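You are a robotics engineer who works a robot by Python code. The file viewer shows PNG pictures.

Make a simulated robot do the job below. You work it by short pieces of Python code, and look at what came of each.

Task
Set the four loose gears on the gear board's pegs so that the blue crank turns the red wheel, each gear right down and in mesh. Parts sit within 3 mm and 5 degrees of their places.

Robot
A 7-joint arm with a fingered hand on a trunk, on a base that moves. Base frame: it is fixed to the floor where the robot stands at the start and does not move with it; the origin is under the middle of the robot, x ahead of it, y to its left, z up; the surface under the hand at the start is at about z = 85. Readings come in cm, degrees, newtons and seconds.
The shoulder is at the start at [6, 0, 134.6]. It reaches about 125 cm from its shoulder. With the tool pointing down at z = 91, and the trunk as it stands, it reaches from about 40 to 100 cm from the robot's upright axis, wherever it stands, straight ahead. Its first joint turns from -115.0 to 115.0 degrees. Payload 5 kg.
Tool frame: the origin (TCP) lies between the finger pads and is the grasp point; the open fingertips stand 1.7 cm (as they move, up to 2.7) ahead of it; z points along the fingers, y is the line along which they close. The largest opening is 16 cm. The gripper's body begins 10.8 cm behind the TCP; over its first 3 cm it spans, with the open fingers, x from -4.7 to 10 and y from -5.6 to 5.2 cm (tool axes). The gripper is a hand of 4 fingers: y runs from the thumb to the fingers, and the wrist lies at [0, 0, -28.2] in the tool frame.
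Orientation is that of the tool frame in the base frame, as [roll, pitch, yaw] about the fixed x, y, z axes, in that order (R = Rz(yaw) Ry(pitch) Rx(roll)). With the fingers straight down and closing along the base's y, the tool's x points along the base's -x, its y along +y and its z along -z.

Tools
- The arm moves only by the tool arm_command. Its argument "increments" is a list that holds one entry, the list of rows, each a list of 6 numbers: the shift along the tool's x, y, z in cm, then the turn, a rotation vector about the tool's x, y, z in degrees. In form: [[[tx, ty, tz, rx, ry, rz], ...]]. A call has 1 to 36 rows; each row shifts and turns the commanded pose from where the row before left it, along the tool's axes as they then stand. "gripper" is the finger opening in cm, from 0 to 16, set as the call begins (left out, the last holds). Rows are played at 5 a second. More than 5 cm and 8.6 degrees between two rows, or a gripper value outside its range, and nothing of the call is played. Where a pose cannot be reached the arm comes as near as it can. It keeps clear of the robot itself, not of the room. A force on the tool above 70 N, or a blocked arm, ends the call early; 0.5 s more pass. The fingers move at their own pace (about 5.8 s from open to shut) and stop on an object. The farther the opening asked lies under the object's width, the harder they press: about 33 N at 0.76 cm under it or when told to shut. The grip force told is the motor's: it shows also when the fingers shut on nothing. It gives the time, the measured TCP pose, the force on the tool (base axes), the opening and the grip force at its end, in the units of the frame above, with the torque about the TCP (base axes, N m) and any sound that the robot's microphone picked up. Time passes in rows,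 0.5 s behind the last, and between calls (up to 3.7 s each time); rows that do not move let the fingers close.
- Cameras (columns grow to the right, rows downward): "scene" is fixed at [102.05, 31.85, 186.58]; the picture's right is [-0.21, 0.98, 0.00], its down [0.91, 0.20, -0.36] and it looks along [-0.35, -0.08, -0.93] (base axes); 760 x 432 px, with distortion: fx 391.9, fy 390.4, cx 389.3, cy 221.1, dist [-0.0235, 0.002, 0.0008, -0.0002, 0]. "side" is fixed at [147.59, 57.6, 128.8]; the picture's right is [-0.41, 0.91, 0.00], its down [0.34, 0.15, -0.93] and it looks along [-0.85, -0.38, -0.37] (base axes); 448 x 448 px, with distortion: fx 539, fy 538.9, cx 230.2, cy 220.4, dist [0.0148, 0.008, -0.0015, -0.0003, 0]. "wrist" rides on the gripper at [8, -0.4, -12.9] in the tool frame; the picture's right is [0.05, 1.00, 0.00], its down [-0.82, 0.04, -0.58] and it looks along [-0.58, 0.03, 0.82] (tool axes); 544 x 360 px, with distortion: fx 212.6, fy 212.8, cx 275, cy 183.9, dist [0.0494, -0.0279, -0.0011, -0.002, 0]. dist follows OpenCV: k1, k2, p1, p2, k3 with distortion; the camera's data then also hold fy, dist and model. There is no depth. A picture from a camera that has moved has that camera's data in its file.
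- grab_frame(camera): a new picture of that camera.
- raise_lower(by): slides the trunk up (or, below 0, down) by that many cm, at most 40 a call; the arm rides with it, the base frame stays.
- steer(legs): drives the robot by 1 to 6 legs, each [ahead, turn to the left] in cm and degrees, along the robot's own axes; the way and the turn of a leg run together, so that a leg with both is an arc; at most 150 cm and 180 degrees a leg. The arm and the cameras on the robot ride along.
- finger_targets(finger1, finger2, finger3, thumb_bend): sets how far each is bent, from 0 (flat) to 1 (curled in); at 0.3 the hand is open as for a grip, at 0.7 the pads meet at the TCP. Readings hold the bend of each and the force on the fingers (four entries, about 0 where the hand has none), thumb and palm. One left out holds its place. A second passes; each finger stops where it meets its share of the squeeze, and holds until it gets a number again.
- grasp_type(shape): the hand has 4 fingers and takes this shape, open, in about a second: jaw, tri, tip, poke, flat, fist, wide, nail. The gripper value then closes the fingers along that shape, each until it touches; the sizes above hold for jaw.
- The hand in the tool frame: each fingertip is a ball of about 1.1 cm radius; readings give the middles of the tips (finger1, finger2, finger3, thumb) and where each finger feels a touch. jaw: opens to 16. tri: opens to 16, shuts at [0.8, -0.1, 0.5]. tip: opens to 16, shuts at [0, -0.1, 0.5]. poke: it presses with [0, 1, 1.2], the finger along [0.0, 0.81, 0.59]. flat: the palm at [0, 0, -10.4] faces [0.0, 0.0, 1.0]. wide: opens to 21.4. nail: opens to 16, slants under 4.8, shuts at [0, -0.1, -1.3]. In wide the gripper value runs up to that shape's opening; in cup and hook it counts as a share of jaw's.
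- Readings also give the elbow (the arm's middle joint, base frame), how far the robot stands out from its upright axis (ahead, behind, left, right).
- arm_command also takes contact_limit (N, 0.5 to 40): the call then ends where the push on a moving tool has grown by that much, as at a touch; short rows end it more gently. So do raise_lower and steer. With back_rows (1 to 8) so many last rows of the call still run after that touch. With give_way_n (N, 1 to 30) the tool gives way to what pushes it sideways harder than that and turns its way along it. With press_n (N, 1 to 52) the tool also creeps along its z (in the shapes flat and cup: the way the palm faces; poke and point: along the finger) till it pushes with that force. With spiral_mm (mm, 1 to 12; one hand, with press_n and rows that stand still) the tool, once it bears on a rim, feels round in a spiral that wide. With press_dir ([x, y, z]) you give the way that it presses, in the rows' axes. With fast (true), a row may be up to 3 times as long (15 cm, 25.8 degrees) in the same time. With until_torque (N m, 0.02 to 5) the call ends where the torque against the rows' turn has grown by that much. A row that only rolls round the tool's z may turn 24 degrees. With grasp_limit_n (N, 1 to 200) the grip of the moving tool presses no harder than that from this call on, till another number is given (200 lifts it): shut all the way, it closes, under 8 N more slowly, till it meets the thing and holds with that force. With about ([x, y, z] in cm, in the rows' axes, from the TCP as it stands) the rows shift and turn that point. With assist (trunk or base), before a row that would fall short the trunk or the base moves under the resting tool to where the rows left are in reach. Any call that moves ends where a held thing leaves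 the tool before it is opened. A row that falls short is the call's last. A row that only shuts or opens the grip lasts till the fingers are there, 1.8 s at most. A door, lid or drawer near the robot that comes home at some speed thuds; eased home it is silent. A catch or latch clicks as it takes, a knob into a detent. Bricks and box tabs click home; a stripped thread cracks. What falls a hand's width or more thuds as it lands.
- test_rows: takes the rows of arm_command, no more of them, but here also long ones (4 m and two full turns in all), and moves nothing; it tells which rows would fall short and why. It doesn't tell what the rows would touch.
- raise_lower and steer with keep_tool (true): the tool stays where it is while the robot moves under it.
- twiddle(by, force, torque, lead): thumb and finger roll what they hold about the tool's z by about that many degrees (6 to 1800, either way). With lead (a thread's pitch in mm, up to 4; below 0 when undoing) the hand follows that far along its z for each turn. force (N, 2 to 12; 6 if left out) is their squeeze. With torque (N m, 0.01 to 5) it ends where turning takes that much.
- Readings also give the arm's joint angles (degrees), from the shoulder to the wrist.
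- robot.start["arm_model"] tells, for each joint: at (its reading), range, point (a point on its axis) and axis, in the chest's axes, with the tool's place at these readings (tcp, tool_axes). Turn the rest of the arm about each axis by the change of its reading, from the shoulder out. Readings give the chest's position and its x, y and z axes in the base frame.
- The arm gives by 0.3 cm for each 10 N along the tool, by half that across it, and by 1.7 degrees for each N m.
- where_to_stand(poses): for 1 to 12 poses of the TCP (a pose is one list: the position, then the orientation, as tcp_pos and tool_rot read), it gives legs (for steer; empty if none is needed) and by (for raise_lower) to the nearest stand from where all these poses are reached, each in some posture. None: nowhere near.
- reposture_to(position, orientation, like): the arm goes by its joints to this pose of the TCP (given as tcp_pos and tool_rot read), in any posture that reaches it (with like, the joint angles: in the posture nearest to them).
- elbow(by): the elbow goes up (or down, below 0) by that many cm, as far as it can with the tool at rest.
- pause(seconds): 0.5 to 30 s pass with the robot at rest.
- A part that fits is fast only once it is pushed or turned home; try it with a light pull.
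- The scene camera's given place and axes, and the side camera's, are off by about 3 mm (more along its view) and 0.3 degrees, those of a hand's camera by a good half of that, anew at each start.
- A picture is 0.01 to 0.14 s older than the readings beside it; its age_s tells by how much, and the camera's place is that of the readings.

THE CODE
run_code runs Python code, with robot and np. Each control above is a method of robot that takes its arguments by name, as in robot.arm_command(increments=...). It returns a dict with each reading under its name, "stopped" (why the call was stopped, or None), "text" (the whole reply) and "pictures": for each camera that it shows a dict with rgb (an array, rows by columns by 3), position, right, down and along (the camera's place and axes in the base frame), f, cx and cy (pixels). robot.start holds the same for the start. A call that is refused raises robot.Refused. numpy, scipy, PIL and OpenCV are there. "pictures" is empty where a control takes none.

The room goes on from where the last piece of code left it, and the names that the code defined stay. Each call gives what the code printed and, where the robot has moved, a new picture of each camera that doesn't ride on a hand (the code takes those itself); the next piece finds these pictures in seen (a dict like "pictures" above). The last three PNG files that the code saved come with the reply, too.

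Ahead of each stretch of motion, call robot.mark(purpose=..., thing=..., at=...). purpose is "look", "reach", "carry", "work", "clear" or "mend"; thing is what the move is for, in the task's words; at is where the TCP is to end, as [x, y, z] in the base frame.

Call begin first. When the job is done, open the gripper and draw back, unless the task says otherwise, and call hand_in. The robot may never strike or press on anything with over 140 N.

Request:
begin()

```text
The code runs in /workdir/runs/start0.
time: 0.0
tcp_pos: [66.61, -5.68, 115.38]
tool_rot: [179.9, 0.0, 179.9]
contact_force: [1.2, -0.8, 0.6]
torque: [-0.02, 0.0, -0.02]
finger_gap: 16.0
grasp_force: 0.0
shape: jaw
bend: [0.3, 0.3, 0.3, 0.3]
finger forces: [0.1, 0.0, 0.0, 0.1, 0.1, 0.0]
fingertips: [[2.93, 9.01, 0.71], [-0.08, 8.97, 0.71], [-2.98, 8.97, 0.73], [0.02, -9.2, 0.4]]
joint angles: [21.7, 30.4, 20.5, 111.2, -15.6, 41.1, -82.0]
elbow: [33.27, -9.33, 175.84]
trunk travel left (down, up): [-70.1, 28.9]
robot x, y, heading: [0.21, -0.11, 0.1]
stands out: [72.5, 31.0, 35.0, 35.0]
chest position: [0.07, -0.05, 134.58]
chest axes: [[1.0, 0.0, -0.0001], [0.0, 1.0, 0.0], [0.0001, 0.0, 1.0]]
at 0 s; pictures: scene, side
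```

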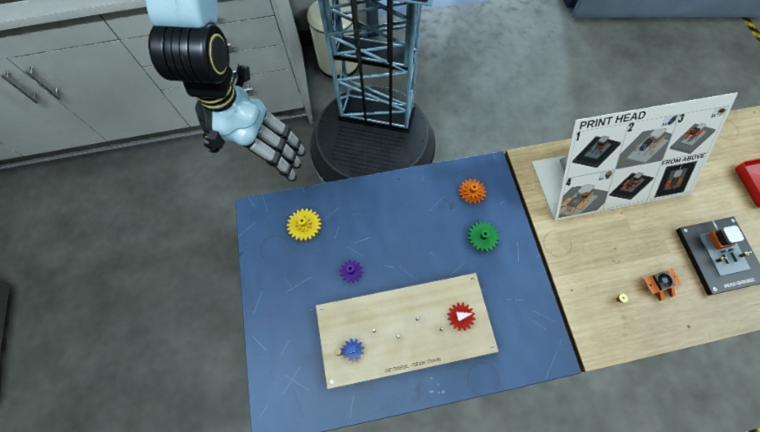

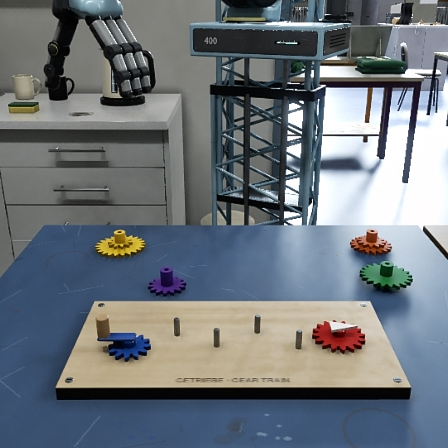

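```python
import cv2, json
from PIL import Image
print({k:(v if k not in('pictures',) else list(v.keys())) for k,v in robot.start.items()})
P={}
for c in ['scene','side','wrist']:
    r=robot.grab_frame(camera=c)
    P[c]=r['pictures'][c]
    print(c,{k:v for k,v in P[c].items() if k!='rgb'})
def crop(p,x0,y0,x1,y1,s,name):
    im=p['rgb'] if isinstance(p,dict) else p
    im=np.asarray(im).astype(np.uint8)[y0:y1,x0:x1]
    im=cv2.resize(im,None,fx=s,fy=s,interpolation=cv2.INTER_CUBIC)
    Image.fromarray(im).save(name)
crop(P['scene'],270,160,530,400,5,'a.png')
crop(P['side'],40,210,430,410,4,'b.png')
crop(P['wrist'],0,0,544,360,2.5,'c.png')
```

```text
{'stopped': None, 'text': 'time: 0.0\ntcp_pos: [66.61, -5.68, 115.38]\ntool_rot: [179.9, 0.0, 179.9]\ncontact_force: [1.2, -0.8, 0.6]\ntorque: [-0.02, 0.0, -0.02]\nfinger_gap: 16.0\ngrasp_force: 0.0\nshape: jaw\nbend: [0.3, 0.3, 0.3, 0.3]\nfinger forces: [0.1, 0.0, 0.0, 0.1, 0.1, 0.0]\nfingertips: [[2.93, 9.01, 0.71], [-0.08, 8.97, 0.71], [-2.98, 8.97, 0.73], [0.02, -9.2, 0.4]]\njoint angles: [21.7, 30.4, 20.5, 111.2, -15.6, 41.1, -82.0]\nelbow: [33.27, -9.33, 175.84]\ntrunk travel left (down, up): [-70.1, 28.9]\nrobot x, y, heading: [0.21, -0.11, 0.1]\nstands out: [72.5, 31.0, 35.0, 35.0]\nchest position: [0.07, -0.05, 134.58]\nchest axes: [[1.0, 0.0, -0.0001], [0.0, 1.0, 0.0], [0.0001, 0.0, 1.0]]', 'time': 0.0, 'tcp_pos': [66.61, -5.68, 115.38], 'tool_rot': [179.9, 0.0, 179.9], 'contact_force': [1.2, -0.8, 0.6], 'torque': [-0.02, 0.0, -0.02], 'finger_gap': 16.0, 'grasp_force': 0.0, 'shape': 'jaw', 'bend': [0.3, 0.3, 0.3, 0.3], 'finger forces': [0.1, 0.0, 0.0, 0.1, 0.1, 0.0], 'fingertips': [[2.93, 9.01, 0.71], [-0.08, 8.97, 0.71], [-2.98, 8.97, 0.73], [0.02, -9.2, 0.4]], 'joint angles': [21.7, 30.4, 20.5, 111.2, -15.6,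 41.1, -82.0], 'elbow': [33.27, -9.33, 175.84], 'trunk travel left (down, up)': [-70.1, 28.9], 'robot x, y, heading': [0.21, -0.11, 0.1], 'stands out': [72.5, 31.0, 35.0, 35.0], 'chest position': [0.07, -0.05, 134.58], 'chest axes': [[1.0, 0.0, -0.0001], [0.0, 1.0, 0.0], [0.0001, 0.0, 1.0]], 'pictures': ['scene', 'wrist', 'side'], 'arm_model': {'at': [21.73, 30.43, 20.47, 111.16, -15.56, 41.07, -82.04], 'range': [[-112.0, 112.0], [-18.0, 155.0], [-147.0, 147.0], [2.0, 147.0], [-164.0, 164.0], [-115.0, 115.0], [-172.0, 172.0]], 'point': [[5.99, 0.0, -9.99], [5.99, 0.0, 0.01], [13.03, -2.81, 12.92], [33.28, -9.26, 41.0], [46.14, -8.62, 32.62], [66.53, -5.74, 9.01], [66.53, -5.74, 2.01]], 'axis': [[0.0001, 0.0, -1.0], [0.3703, 0.9289, 0.0001], [0.4705, -0.1876, 0.8623], [0.0668, 0.9819, 0.1772], [0.6508, 0.0918, -0.7537], [-0.1386, 0.9904, 0.001], [0.0002, 0.001, -1.0]], 'slides': [False, False, False, False, False, False, False], 'tcp': [66.54, -5.72, -19.17], 'tool_axes': [[-1.0, -0.0001, -0.0002], [-0.0001, 1.0, 0.001], [0.0002, 0.001, -1.0]]}}
scene {'position': array([102.05,  31.85, 186.58]), 'right': array([-0.2119,  0.9773,  0.    ]), 'down': array([ 0.9109,  0.1976, -0.3622]), 'along': array([-0.354 , -0.0768, -0.9321]), 'f': 391.9, 'cx': 389.3, 'cy': 221.1, 'fy': 390.4, 'dist': array([-0.0235,  0.002 ,  0.0008, -0.0002,  0.    ]), 'model': 'radial', 'age_s': 0.061}
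side {'position': array([147.59,  57.6 , 128.8 ]), 'right': array([-0.4074,  0.9133,  0.    ]), 'down': array([ 0.3398,  0.1516, -0.9282]), 'along': array([-0.8477, -0.3781, -0.372 ]), 'f': 539.0, 'cx': 230.2, 'cy': 220.4, 'fy': 538.9, 'dist': array([ 0.0148,  0.008 , -0.0015, -0.0003,  0.    ]), 'model': 'radial', 'age_s': 0.048}
wrist {'position': array([ 58.53,  -6.11, 128.25]), 'right': array([-0.0526,  0.9987,  0.001 ]), 'down': array([0.8161, 0.0424, 0.5765]), 'along': array([ 0.5756,  0.0311, -0.8171]), 'f': 212.6, 'cx': 275.0, 'cy': 183.9, 'fy': 212.8, 'dist': array([ 0.0494, -0.0279, -0.0011, -0.002 ,  0.    ]), 'model': 'radial', 'age_s': 0.016}
at 0 s; pictures: a.png, b.png, c.png
```

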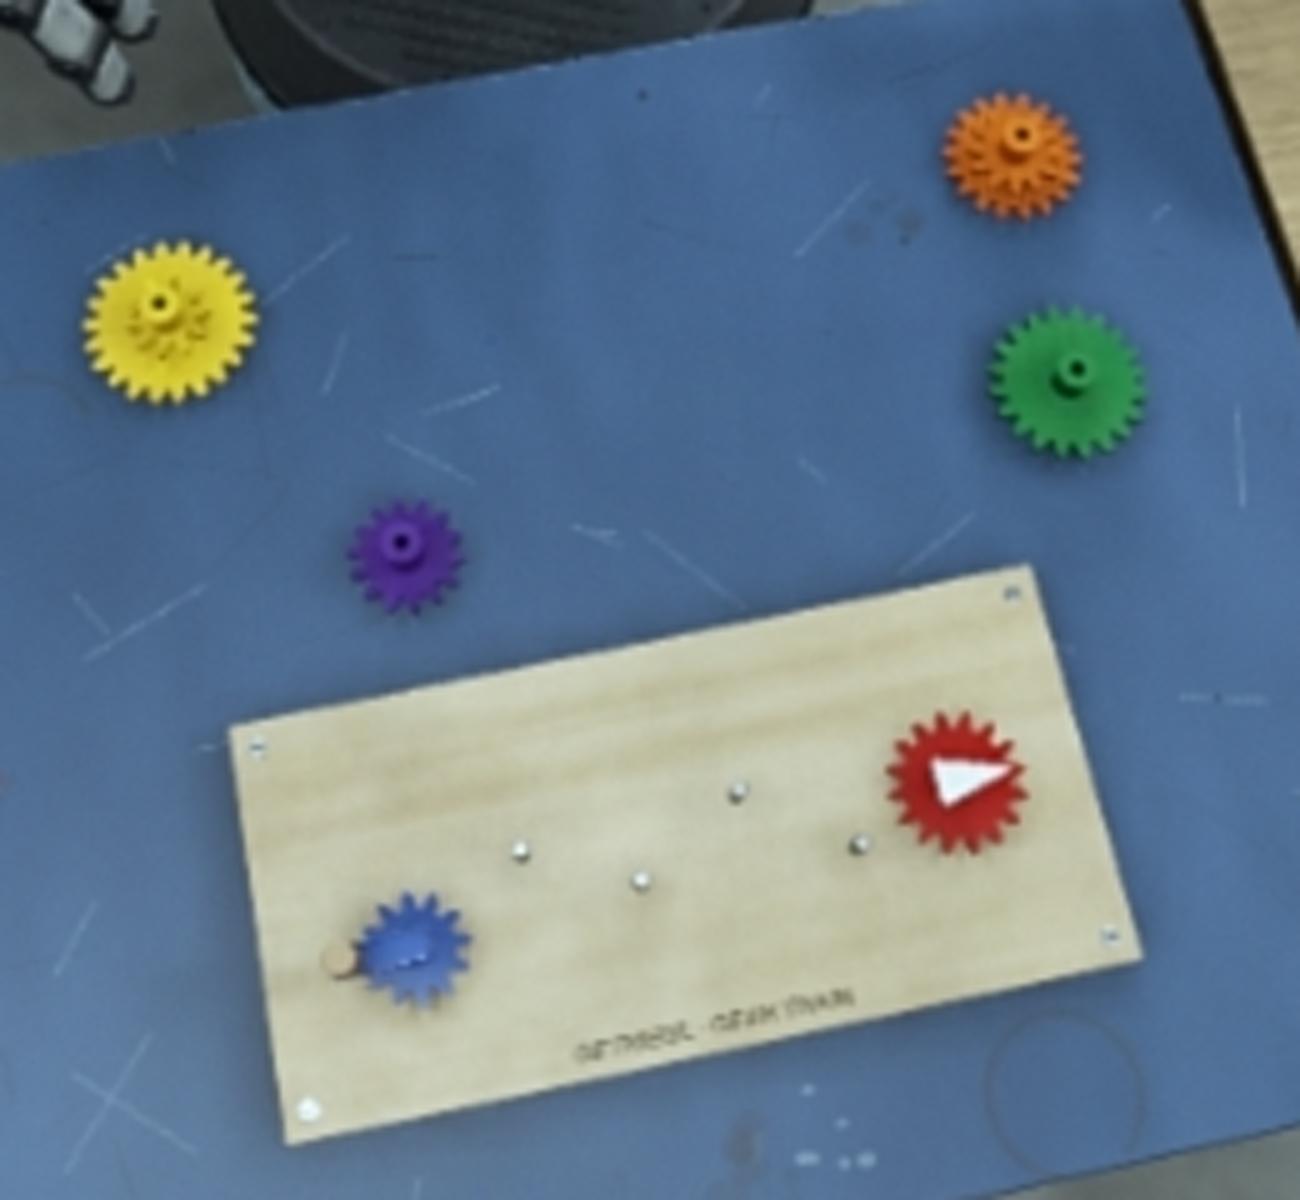

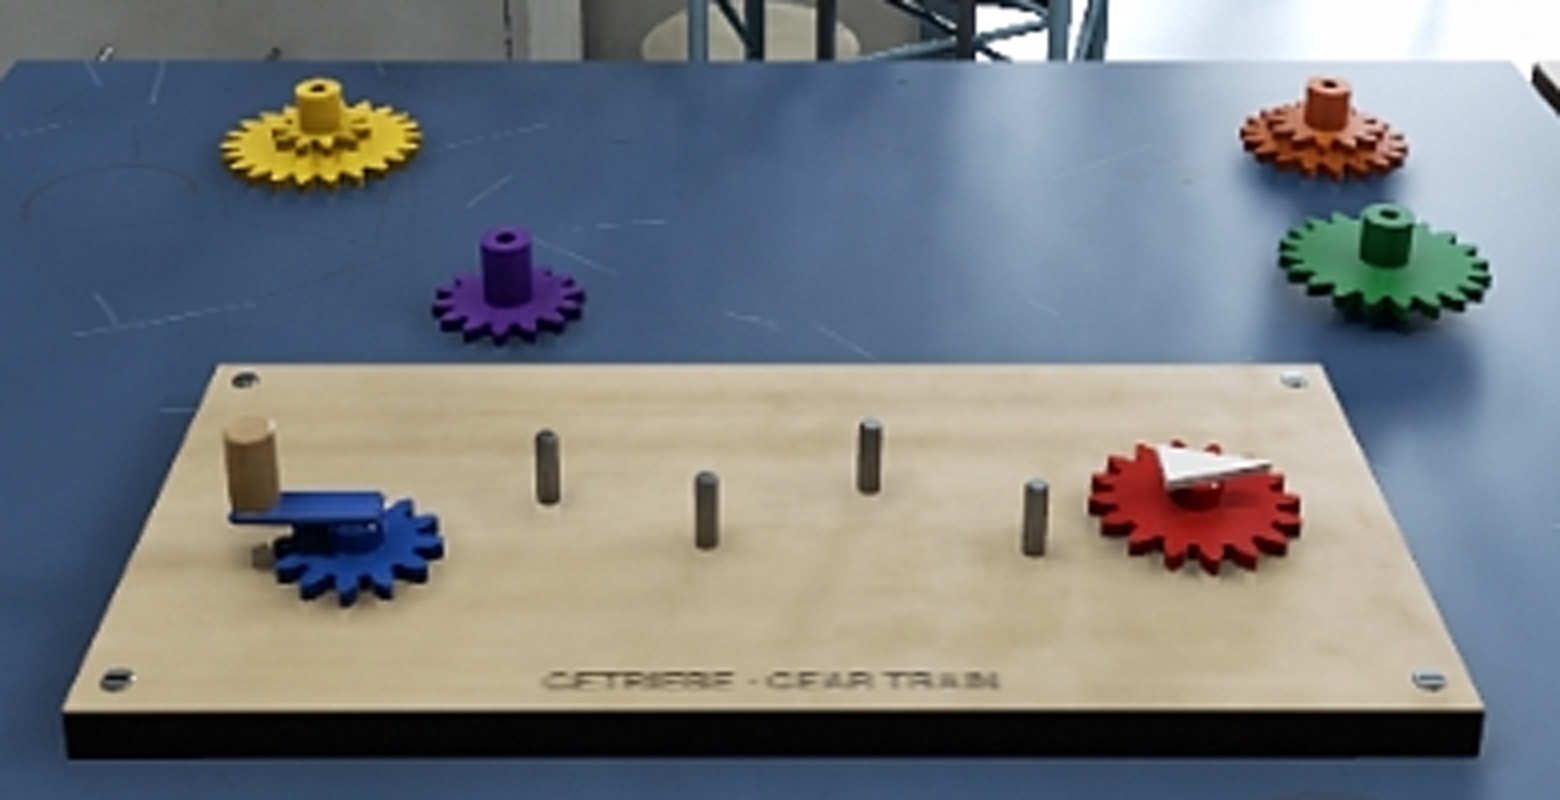

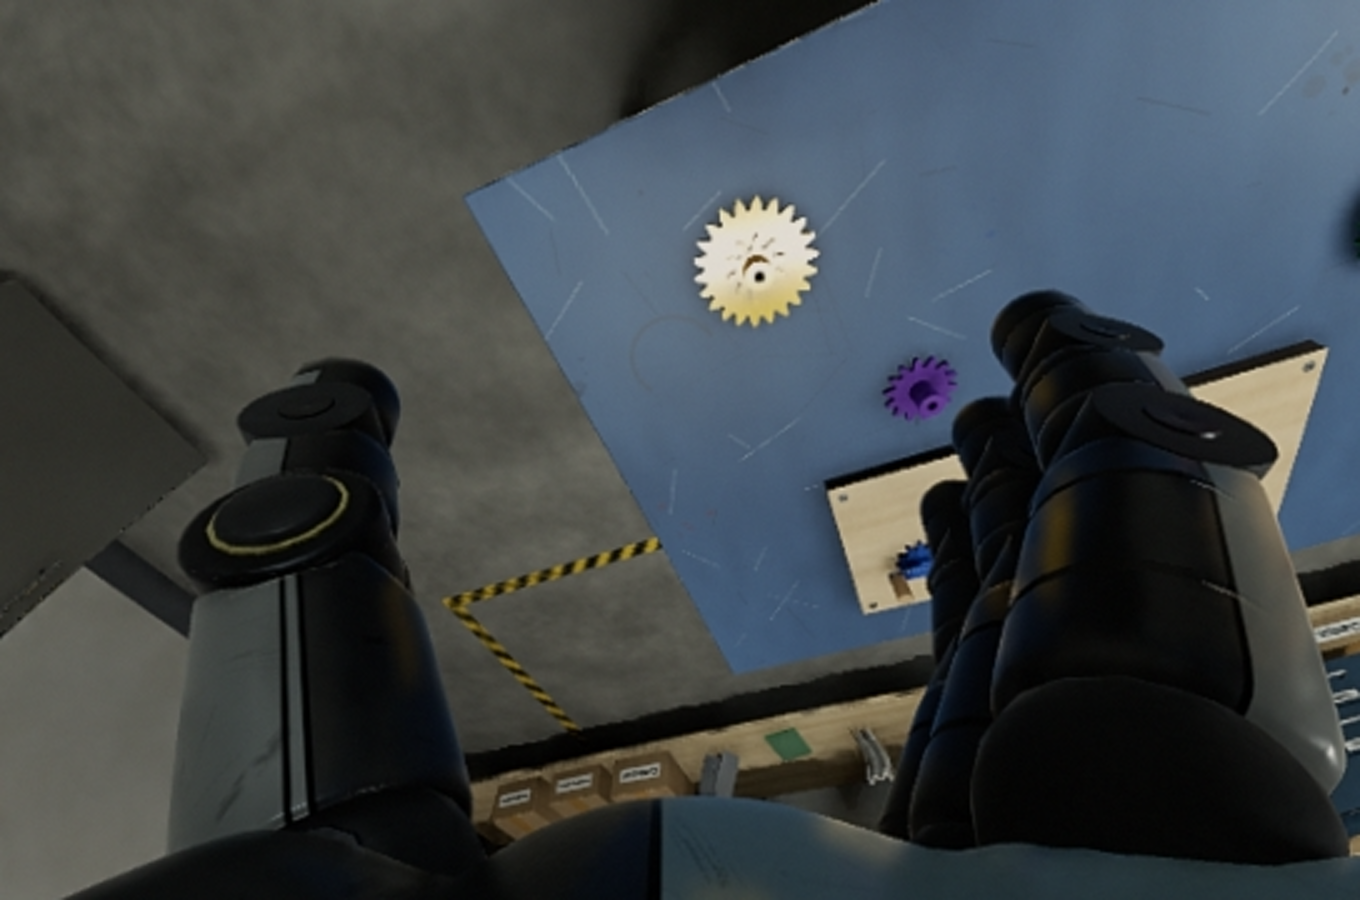

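```python
from scipy.spatial.transform import Rotation as Rot
from scipy.optimize import least_squares
def Kd(p): return np.array([[p['f'],0,p['cx']],[0,p['fy'],p['cy']],[0,0,1.]]),np.array(p['dist'],float)
def Rc(p):
    M=np.array([p['right'],p['down'],p['along']],float)
    u,s,vt=np.linalg.svd(M); return u@vt
def ray(p,uv):
    K,d=Kd(p)
    n=cv2.undistortPointsIter(np.array(uv,float).reshape(-1,1,2),K,d,None,None,(cv2.TERM_CRITERIA_COUNT|cv2.TERM_CRITERIA_EPS,50,1e-9)).reshape(-1,2)
    v=np.c_[n,np.ones(len(n))]@Rc(p)
    v/=np.linalg.norm(v,axis=1)[:,None]
    return v
def onz(p,uv,z):
    v=ray(p,uv); o=np.array(p['position'],float)
    return np.squeeze(o+v*((z-o[2])/v[:,2])[:,None])
def proj(p,X):
    X=np.array(X,float).reshape(-1,3)
    c=(X-np.array(p['position']))@Rc(p).T
    x=c[:,0]/c[:,2];y=c[:,1]/c[:,2];k1,k2,p1,p2,k3=p['dist'];r2=x*x+y*y
    f=1+k1*r2+k2*r2**2+k3*r2**3
    xd=x*f+2*p1*x*y+p2*(r2+2*x*x);yd=y*f+p1*(r2+2*y*y)+2*p2*x*y
    return np.squeeze(np.c_[p['f']*xd+p['cx'],p['fy']*yd+p['cy']])
def tri(obs):
    A=np.zeros((3,3));b=np.zeros(3)
    for p,uv in obs:
        v=ray(p,uv)[0];M=np.eye(3)-np.outer(v,v);A+=M;b+=M@np.array(p['position'])
    X=np.linalg.solve(A,b)
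    return X,[np.round(proj(p,X)-np.array(uv),2) for p,uv in obs]
def un(u,v,x0,y0,s): return ((u+.5)/s-.5+x0,(v+.5)/s-.5+y0)
pts={'yel':((159,303),(318,88)),'pur':((401,542),(506,238)),'ora':((1022,134),(1328,84)),'grn':((1077,369),(1387,214)),
'p1':((520,850),(547,436)),'p2':((640,880),(707,477)),'p3':((738,789),(870,425)),'p4':((862,843),(1036,486)),
's1':((257,746),(245,380)),'s2':((1012,594),(1293,380)),'s3':((1109,936),(1430,680)),'s4':((309,1109),(117,680)),
'c1':((229,728),(219,365)),'c2':((1030,565),(1320,365)),'c3':((1143,958),(1485,710)),'c4':((286,1146),(63,711)),'handle':((339,960),(249,428))}
X0={}
for k,(a,b) in pts.items():
    X,e=tri([(P['scene'],un(*a,270,160,5)),(P['side'],un(*b,40,210,4))]);X0[k]=X
    print(k,X.round(2),e)
def tiles(p,cs,h,s,name,cols=3):
    ims=[]
    for c in cs:
        x,y=int(round(c[0])),int(round(c[1]))
        im=np.pad(np.asarray(p['rgb']),((h,h),(h,h),(0,0)))[y:y+2*h,x:x+2*h].astype(np.uint8)
        ims.append(cv2.resize(im,None,fx=s,fy=s,interpolation=cv2.INTER_LANCZOS4))
    while len(ims)%cols: ims.append(ims[0]*0)
    Image.fromarray(np.vstack([np.hstack(ims[i:i+cols]) for i in range(0,len(ims),cols)])).save(name)
tiles(P['scene'],[(304,224),(351,271),(472,191),(483,236),(352,350),(461,316)],22,11,'a.png')
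tiles(P['side'],[(120,243),(167,282),(371,242),(386,276),(124,340),(339,336)],32,8,'b.png')
```

```text
yel [69.85  0.3  88.69] [array([-1.55,  0.54]), array([ 2.33, -0.02])]
pur [79.85 16.34 88.71] [array([-1.35,  0.44]), array([ 2.23, -0.1 ])]
ora [49.99 44.1  88.85] [array([-1.8 ,  0.24]), array([ 2.64, -0.43])]
grn [63.13 48.87 88.86] [array([-1.68,  0.17]), array([ 2.69, -0.4 ])]
p1 [93.55 25.89 89.64] [array([-1.1 ,  0.37]), array([ 2.06, -0.11])]
p2 [93.67 31.83 89.69] [array([-0.92,  0.26]), array([ 1.76, -0.12])]
p3 [88.49 35.54 89.65] [array([-1.15,  0.26]), array([ 2.1 , -0.17])]
p4 [89.74 41.81 89.68] [array([-1.29,  0.22]), array([ 2.44, -0.22])]
s1 [91.24 11.67 87.1 ] [array([-1.24,  0.52]), array([ 2.27, -0.06])]
s2 [75.46 47.5  87.25] [array([-1.44,  0.16]), array([ 2.51, -0.3 ])]
s3 [91.21 54.56 87.21] [array([-1.13,  0.06]), array([ 2.33, -0.2 ])]
s4 [107.07  18.73  87.11] [array([-1.08,  0.54]), array([ 2.39, -0.13])]
c1 [90.66 10.04 87.05] [array([-1.22,  0.51]), array([ 2.21, -0.05])]
c2 [73.71 48.2  87.13] [array([-1.51,  0.16]), array([ 2.61, -0.32])]
c3 [91.89 56.26 87.18] [array([-1.33,  0.04]), array([ 2.78, -0.23])]
c4 [108.83  18.15  87.09] [array([-0.85,  0.45]), array([ 1.94, -0.1 ])]
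handle [100.35  19.05  92.09] [array([-1.09,  0.48]), array([ 2.17, -0.06])]
at 0 s; pictures: a.png, b.png
```

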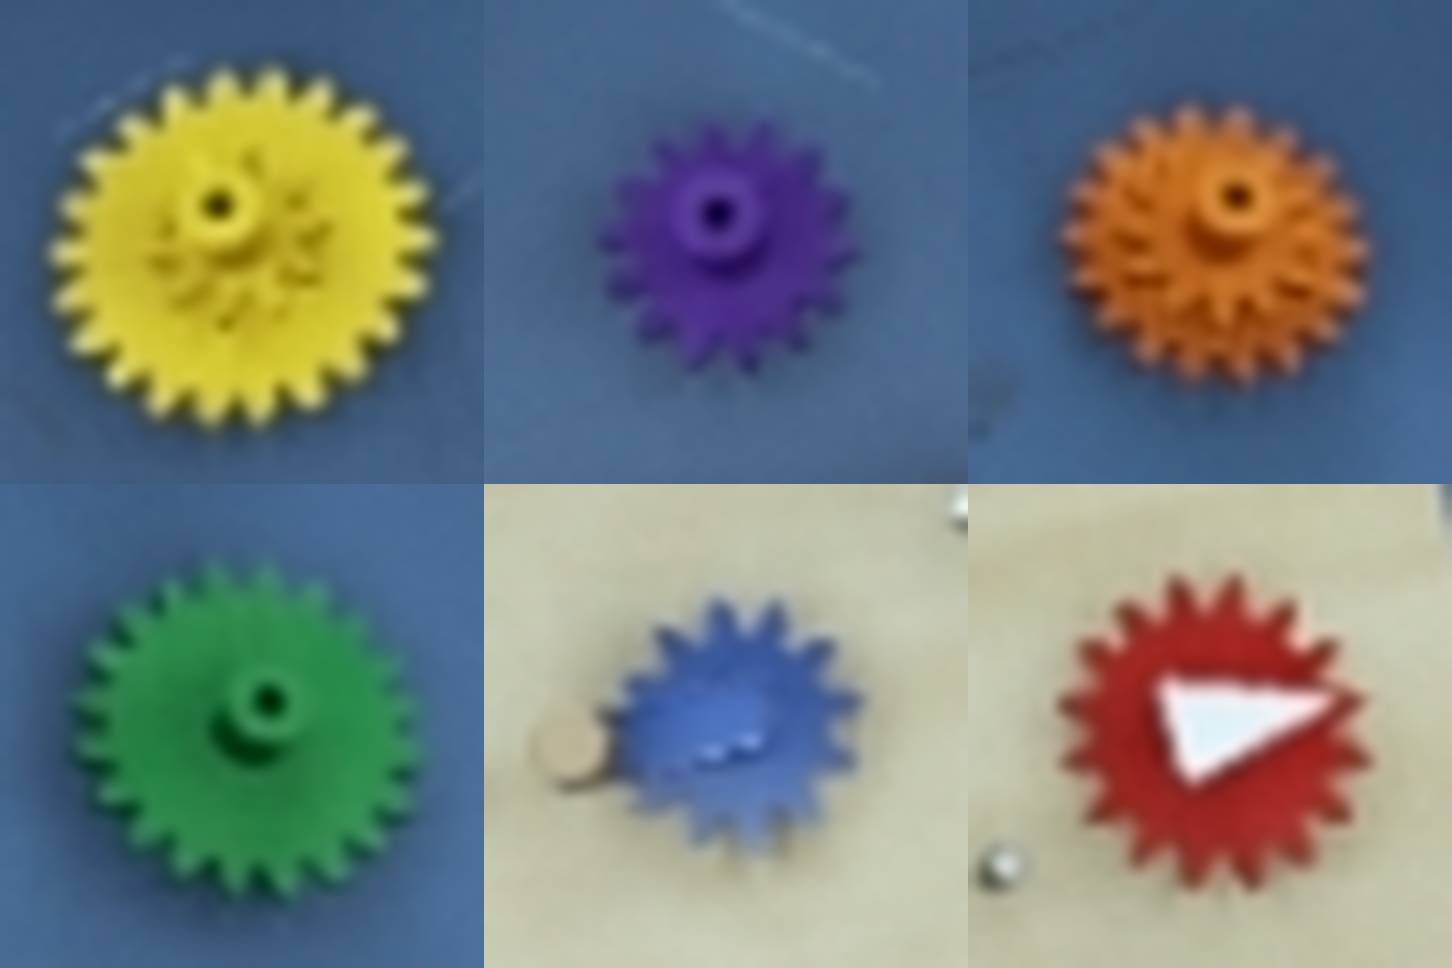

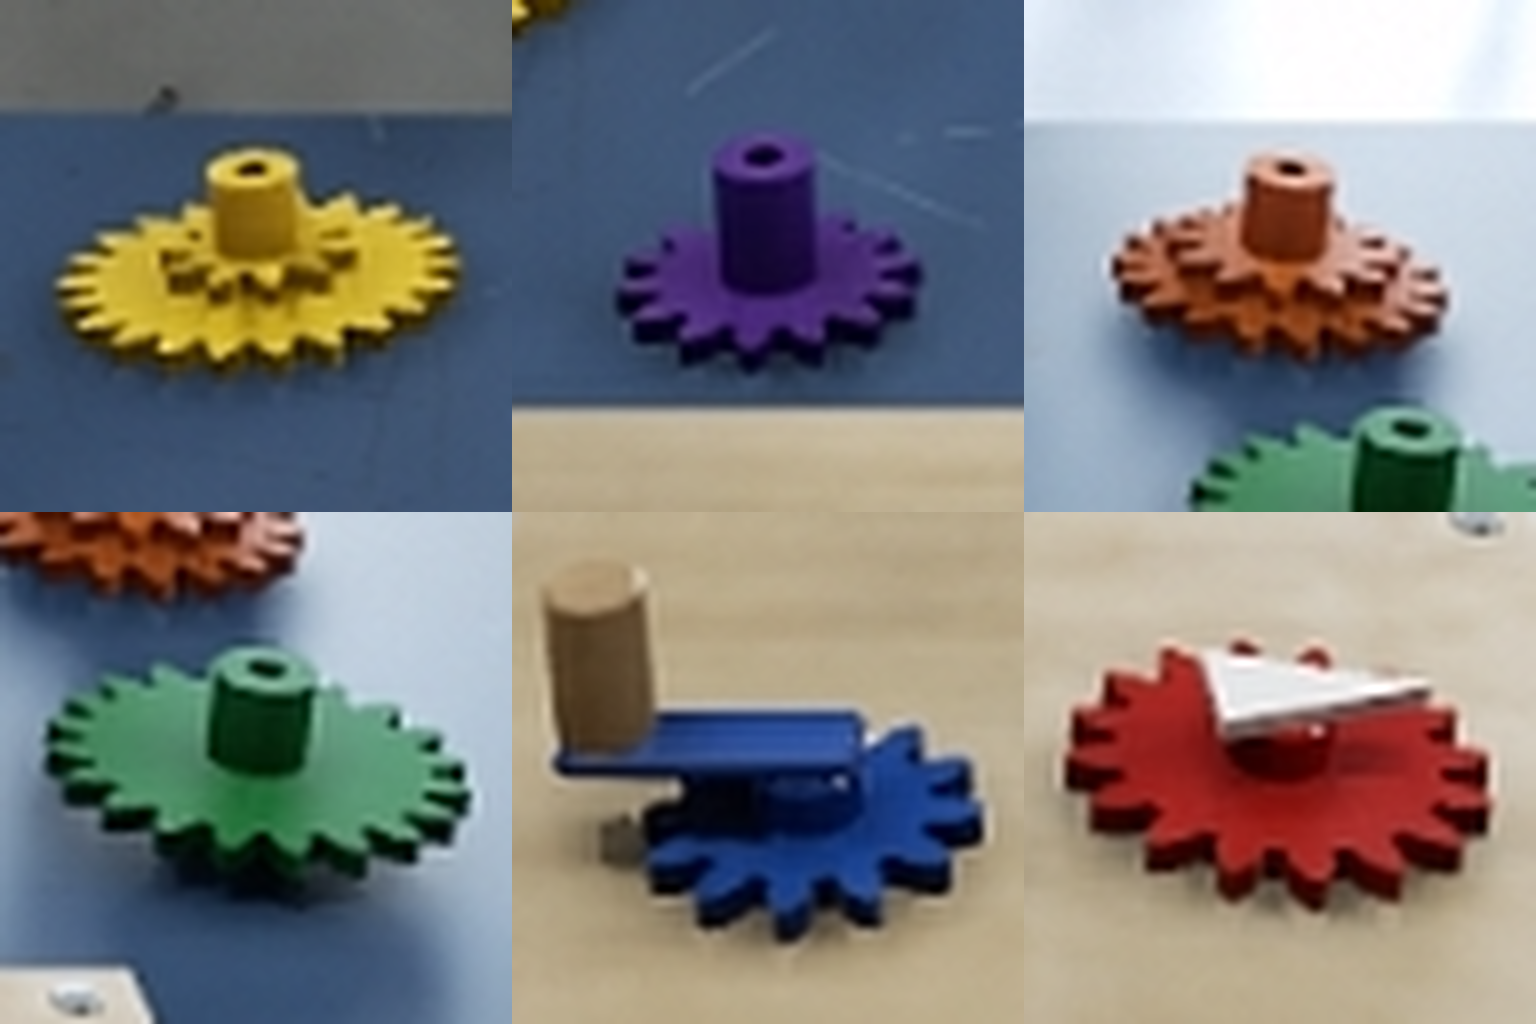

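```python
from scipy.ndimage import map_coordinates
def sample(p,X):
    uv=proj(p,X).reshape(-1,2); im=np.asarray(p['rgb']).astype(float)
    return np.stack([map_coordinates(im[...,c],[uv[:,1],uv[:,0]],order=1,mode='nearest') for c in range(3)],-1)
def ortho(p,c,z,h=6,n=480):
    # picture: right = +y, down = +x
    g=(np.arange(n)+.5)/n*2*h-h
    xx,yy=np.meshgrid(c[0]+g,c[1]+g,indexing='ij')
    uv=proj(p,np.c_[xx.ravel(),yy.ravel(),np.full(n*n,z)]).reshape(n,n,2).astype(np.float32)
    return cv2.remap(np.asarray(p['rgb']).astype(np.uint8),uv[...,0],uv[...,1],cv2.INTER_CUBIC)
def grid(ims,name,cols=3):
    ims=list(ims)
    while len(ims)%cols: ims.append(ims[0]*0)
    Image.fromarray(np.vstack([np.hstack(ims[i:i+cols]) for i in range(0,len(ims),cols)])).save(name)
G={'yel':((304.0,224.2),85.9,4.5),'pur':((351,271),85.9,2.7),'ora':((472,191),85.9,3.8),'grn':((483,236),86.9,4.1),'blu':((352.3,349.6),87.8,2.6),'red':((461,316),87.8,3.3)}
def radial(p,c,z,r0,w=1.0):
    th=np.arange(360)*np.pi/180; rs=np.arange(r0-w,r0+w,0.02)
    X=np.stack([c[0]+np.outer(np.cos(th),rs),c[1]+np.outer(np.sin(th),rs),np.full((360,len(rs)),z)],-1)
    S=sample(p,X.reshape(-1,3)).reshape(360,len(rs),3)
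    S=S/(S.sum(-1,keepdims=True)+10)
    a=np.median(S[:,:6].reshape(-1,3),0);b=np.median(S[:,-6:].reshape(-1,3),0)
    t=np.clip(((S-b)@(a-b))/((a-b)@(a-b)),0,1)
    return th,rs[0]+t.sum(1)*0.02
C={}
ims=[]
for k,(uv,z,r0) in G.items():
    c=onz(P['scene'],uv,z)
    for it in range(4):
        th,r=radial(P['scene'],c,z,r0)
        F=np.fft.rfft(r)/180
        c[0]+=F[1].real;c[1]-=F[1].imag
    n=8+np.argmax(abs(F[8:40]))
    C[k]=c
    print(k,c.round(2),'mean r',r.mean().round(3),'N',n,'amp',abs(F[n]).round(2),'phase',(-np.degrees(np.angle(F[n]))/n).round(1), 'm',(2*r.mean()/n).round(3))
    ims.append(ortho(P['scene'],c,z))
grid(ims,'a.png')
ch=[C['blu']]+[onz(P['scene'],un(*pts[k][0],270,160,5),89.65) for k in ['p1','p2','p3','p4']]+[C['red']]
print(np.round(ch,2));print([np.linalg.norm((a-b)[:2]).round(2) for a,b in zip(ch,ch[1:])])
grid([ortho(P['side'],X0[k]+[.2,-.4,0],z) for k,z in [('yel',86.7),('ora',86.8),('grn',86.8),('yel',85.9),('ora',86),('grn',86.0)]],'b.png')
```

```text
yel [69.67  0.7  85.9 ] mean r 4.617 N 21 amp 0.02 phase -3.7 m 0.44
pur [79.62 16.64 85.9 ] mean r 2.72 N 14 amp 0.11 phase -3.4 m 0.389
ora [49.79 44.58 85.9 ] mean r 3.754 N 18 amp 0.03 phase -1.4 m 0.417
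grn [63.09 49.21 86.9 ] mean r 4.042 N 20 amp 0.04 phase 1.8 m 0.404
blu [98.78 22.02 87.8 ] mean r 2.303 N 12 amp 0.1 phase -7.1 m 0.384
red [85.54 46.34 87.8 ] mean r 2.969 N 16 amp 0.16 phase 0.9 m 0.371
[[98.78 22.02 87.8 ]
 [93.41 26.13 89.65]
 [93.56 32.04 89.65]
 [88.37 35.8  89.65]
 [89.62 42.11 89.65]
 [85.54 46.34 87.8 ]]
[np.float64(6.75), np.float64(5.91), np.float64(6.41), np.float64(6.43), np.float64(5.88)]
at 0 s; pictures: a.png, b.png
```

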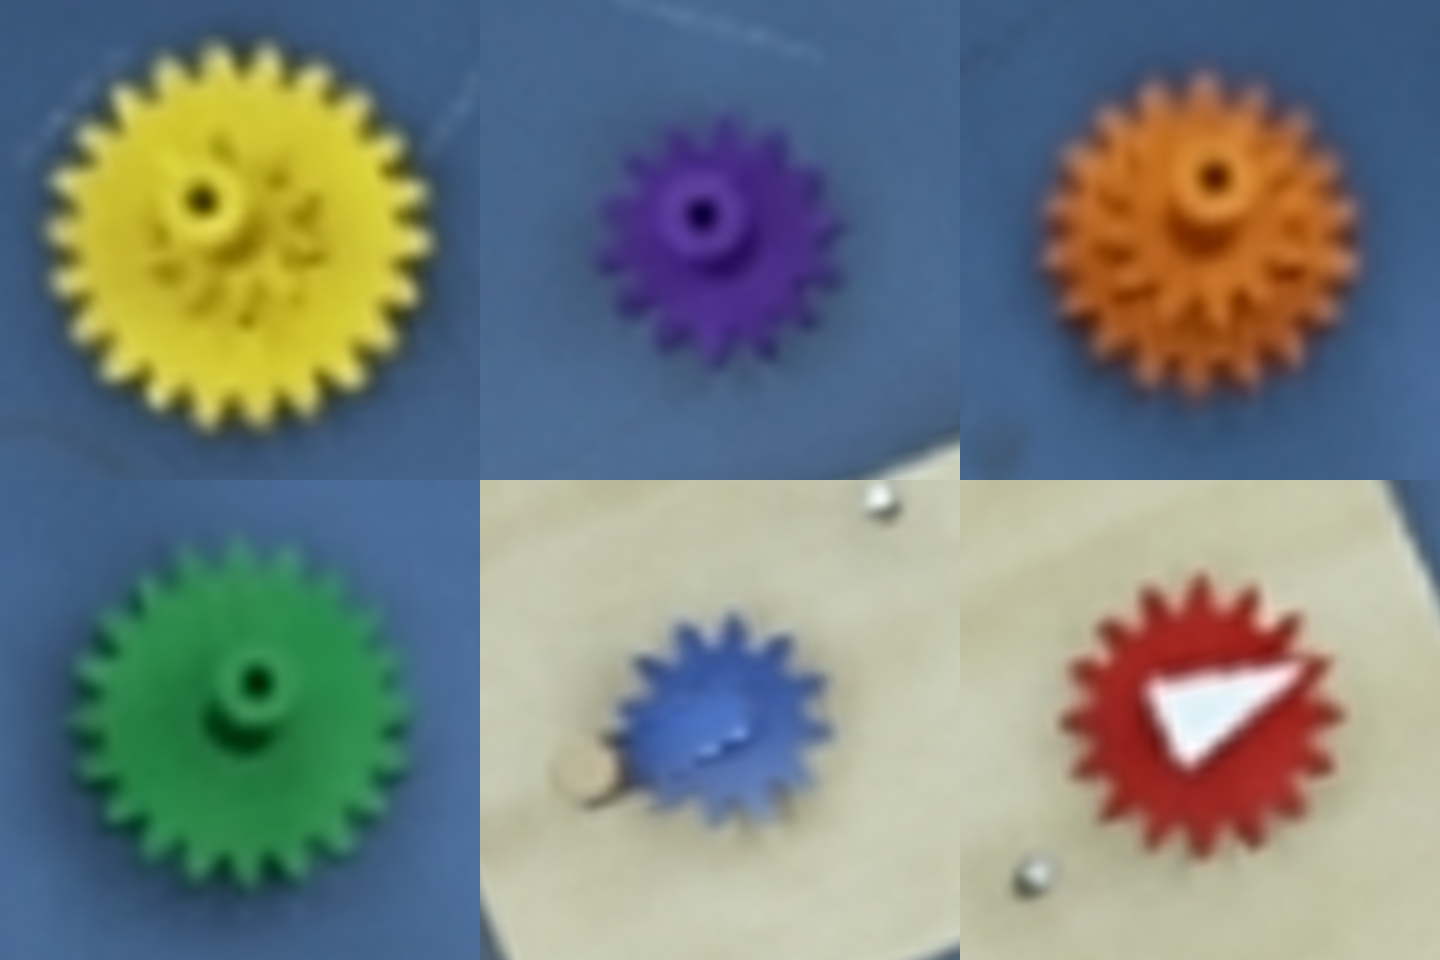

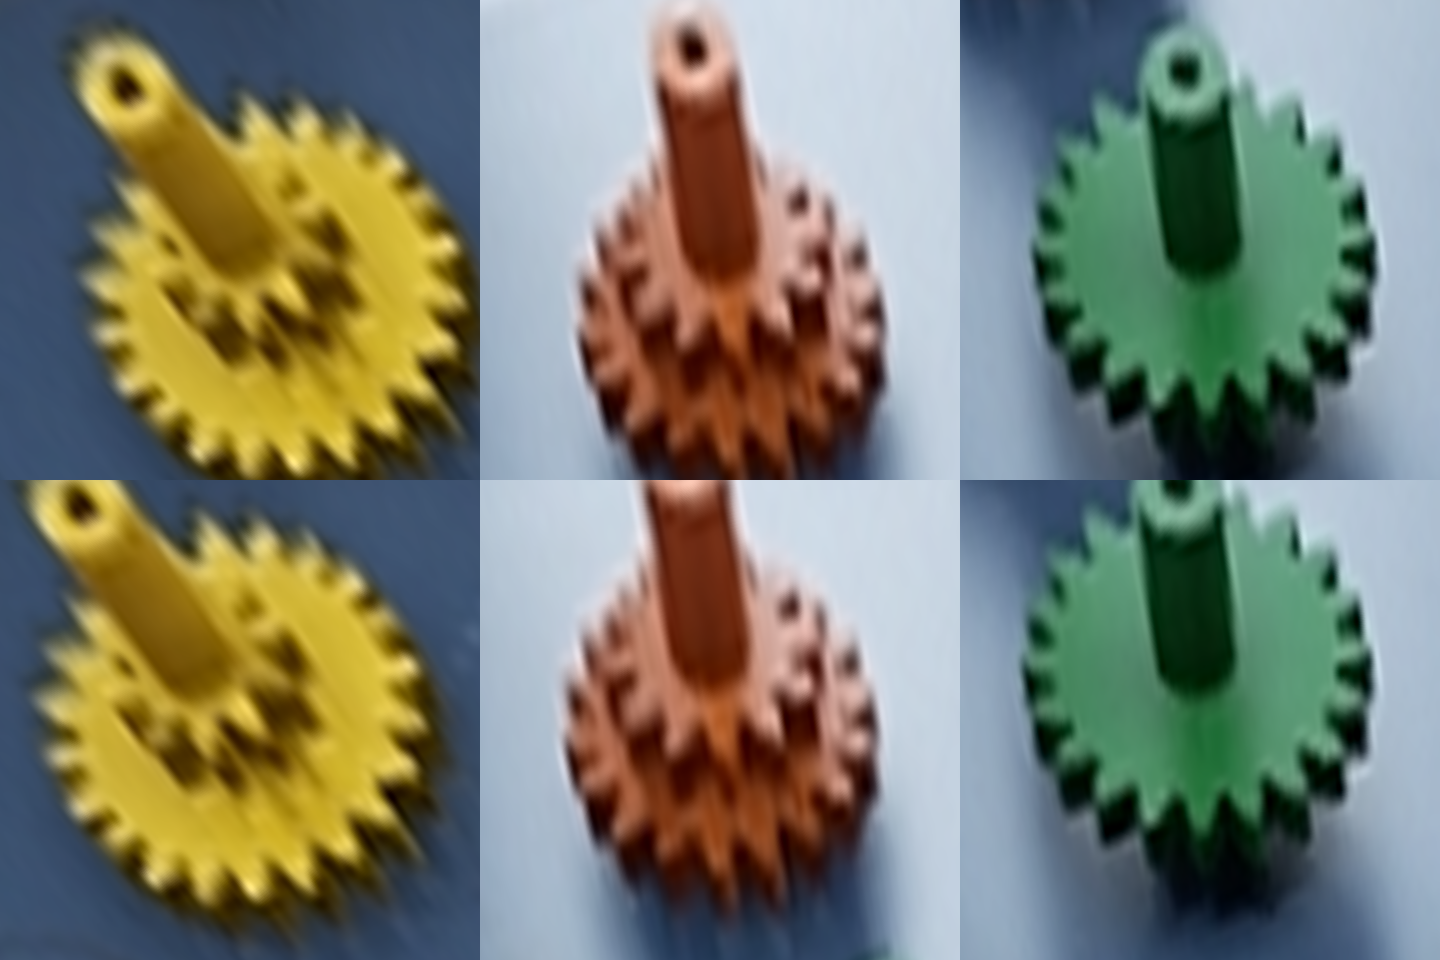

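```python
acc={c:np.mean([np.asarray(robot.grab_frame(camera=c)['pictures'][c]['rgb']).astype(float) for i in range(6)],0) for c in ['side','scene','wrist']}
def gam(im,g): return (255*(np.clip(im,0,255)/255.)**g).astype(np.uint8)
crop(gam(acc['side'],0.55),345,222,420,302,16,'a.png')
crop(gam(acc['side'],0.9),88,222,195,302,13,'b.png')
crop(gam(acc['wrist'],2.5),270,70,335,138,16,'c.png')
```

```text
at 0 s; pictures: a.png, b.png, c.png
```

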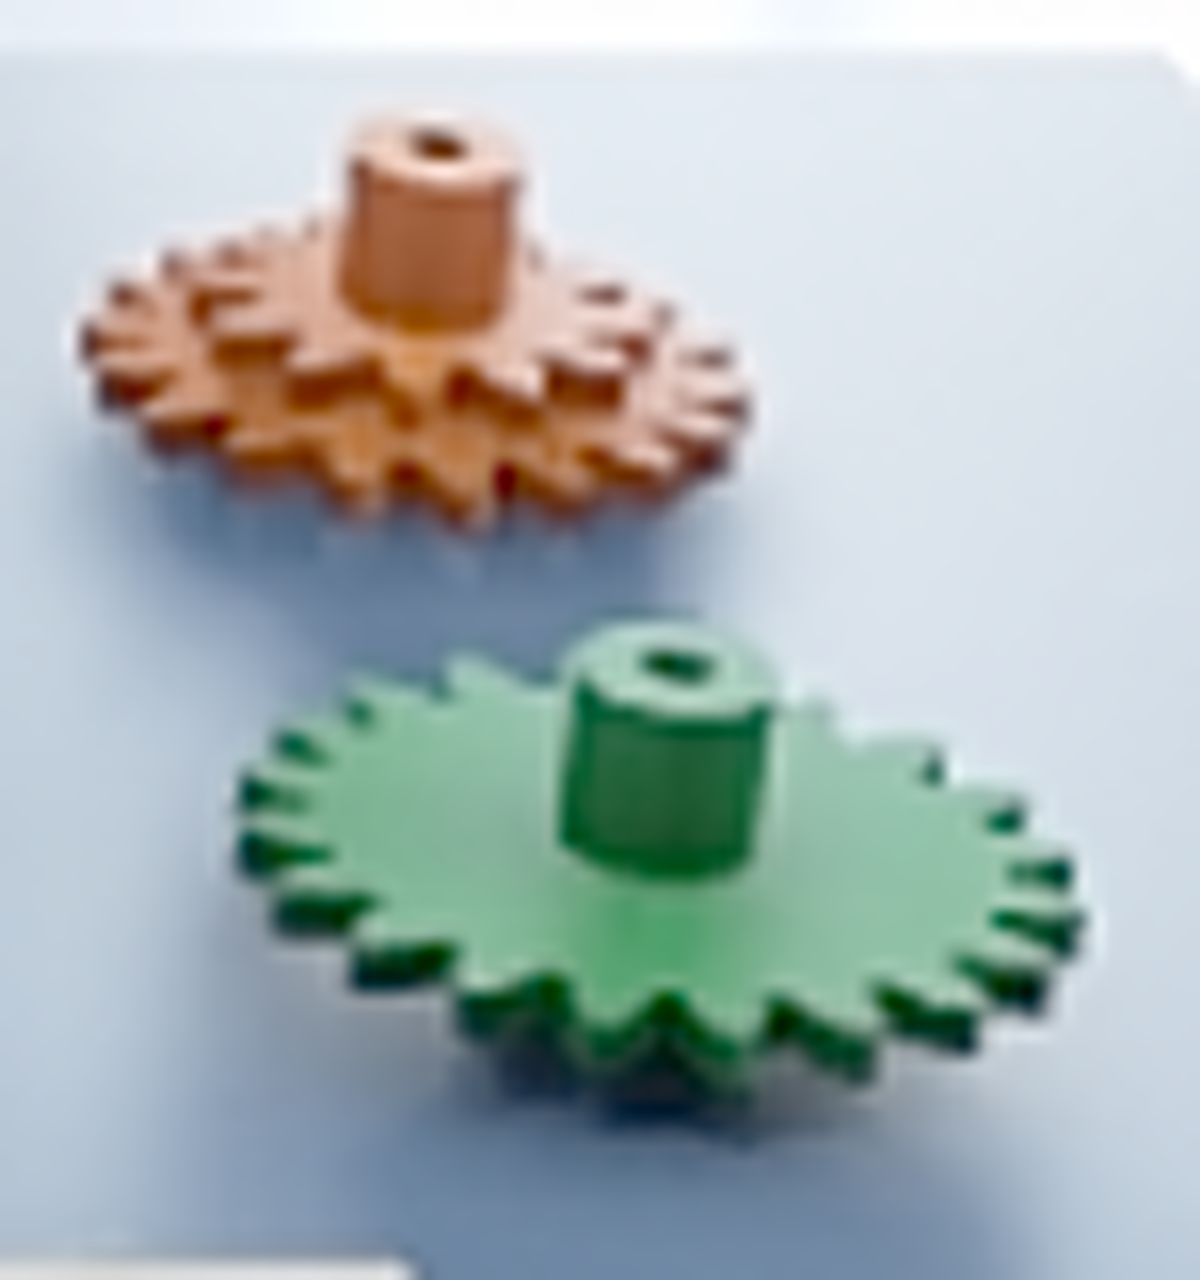

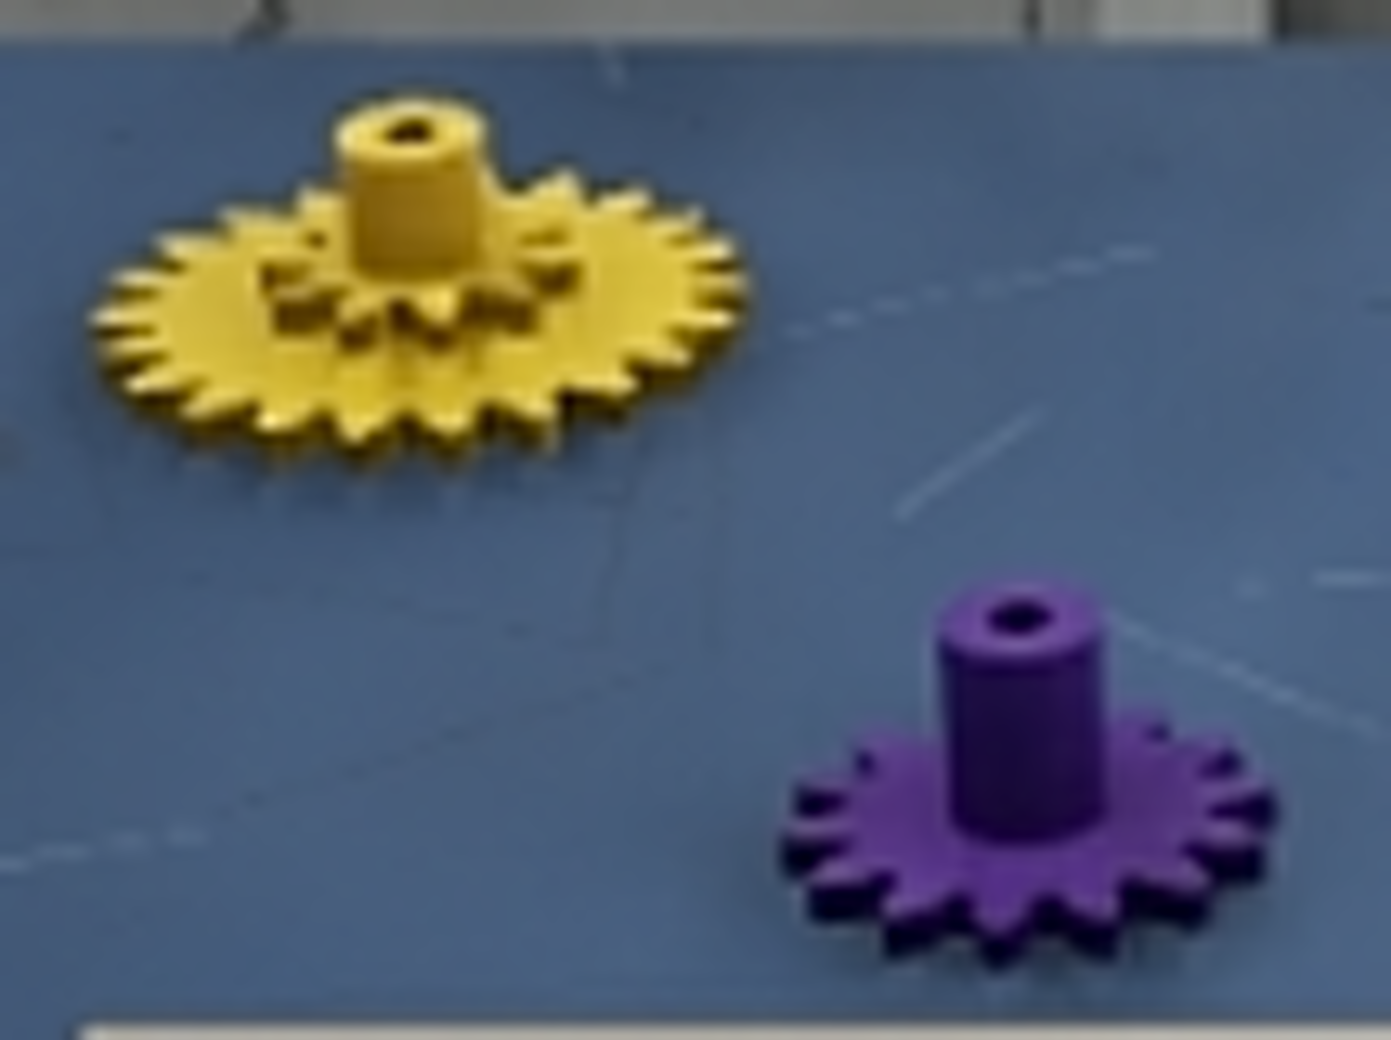

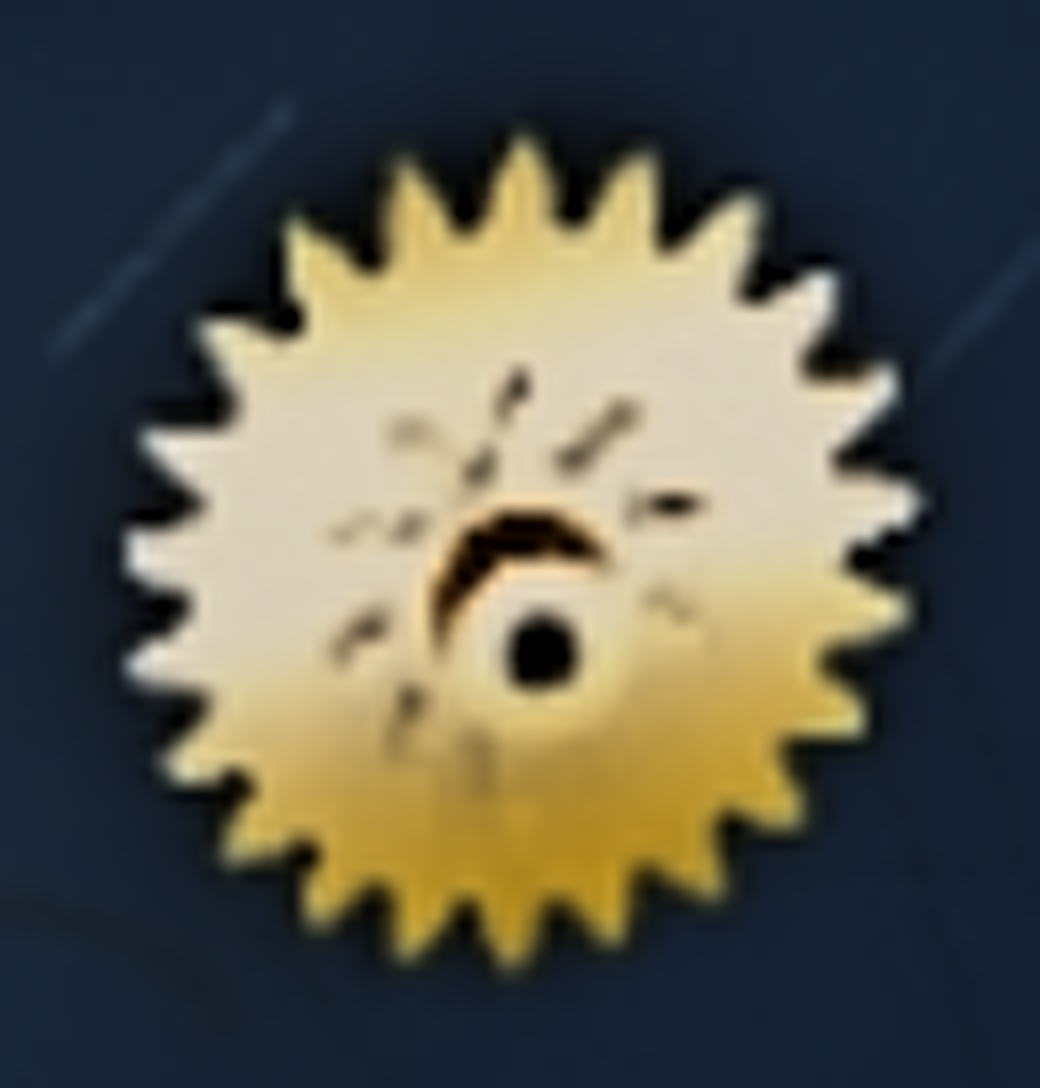

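```python
e1=onz(P['scene'],(236,199),85.1);e2=onz(P['scene'],(506,151),85.1);print(e1,e2)
d=(e2-e1)[:2];d/=np.linalg.norm(d);n=np.array([d[1],-d[0]]);print('normal',n,np.degrees(np.arctan2(n[1],n[0])),'dist',n@e1[:2])
poses=[[*ch[i][:2],90.5,180,0,-156] for i in (1,2,3,4)]+[[*C[k][:2],88.6,180,0,-156] for k in ['yel','pur','ora','grn']]
print(robot.where_to_stand(poses=[[float(x) for x in p] for p in poses])['text'])
W={'yel':un(542,654,270,70,16),'pur':un(932,406,0,0,2.5),'s1':un(843,497,0,0,2.5),'s2':un(1308,367,0,0,2.5),'s4':un(872,606,0,0,2.5)}
for k,uv in W.items():
    a,b=pts[k]
    print(k,*tri([(P['scene'],un(*a,270,160,5)),(P['side'],un(*b,40,210,4)),(P['wrist'],uv)]),onz(P['wrist'],uv,X0[k][2]))
# heights from side picture
def zat(p,uv,xy):
    v=ray(p,uv)[0];o=np.array(p['position']);t=((np.array(xy)-o[:2])@v[:2])/(v[:2]@v[:2]);return o[2]+t*v[2]
print('table at c4',zat(P['side'],un(67,759,40,210,4),X0['c4'][:2]),'c3',zat(P['side'],un(1480,756,40,210,4),X0['c3'][:2]))
crop(gam(acc['side'],0.9),165,305,315,360,10,'a.png')
crop(gam(acc['scene'],0.9),200,60,560,260,4,'b.png')
```

```text
[ 66.12669986 -20.66211442  85.1       ] [33.97233507 52.87658498 85.1       ]
normal [0.9162434  0.40062205] 23.617071654084185 dist 52.31045379866286
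legs: [[0.0, 45.0], [21.21, 0.0], [0.0, -45.0]]
by: 0.0
yel [6.97478692e+01 3.32529566e-02 8.84918278e+01] [array([-2.24,  0.25]), array([1.55, 0.5 ]), array([ 1.64, -0.45])] [69.78635892 -0.28409702 88.68623911]
pur [79.77367276 16.1122777  88.47053643] [array([-2.03,  0.21]), array([1.33, 0.79]), array([ 1.65, -0.23])] [79.71383696 15.64989952 88.71424057]
s1 [91.19987996 11.42863111 86.91267539] [array([-1.99,  0.29]), array([1.21, 0.59]), array([ 1.3 , -0.26])] [91.15071574 11.04732563 87.10136573]
s2 [75.38283486 47.41907548 86.97926315] [array([-1.91,  0.04]), array([1.9 , 0.94]), array([1.8 , 0.02])] [75.29115187 46.65505193 87.25269289]
s4 [107.10702725  18.45010681  86.94065718] [array([-2.16,  0.42]), array([0.46, 0.62]), array([ 1.53, -0.41])] [107.11113624  17.95129239  87.11199204]
table at c4 85.42367047441601 c3 85.39881783949124
at 0 s; pictures: scene, side, a.png, b.png
```

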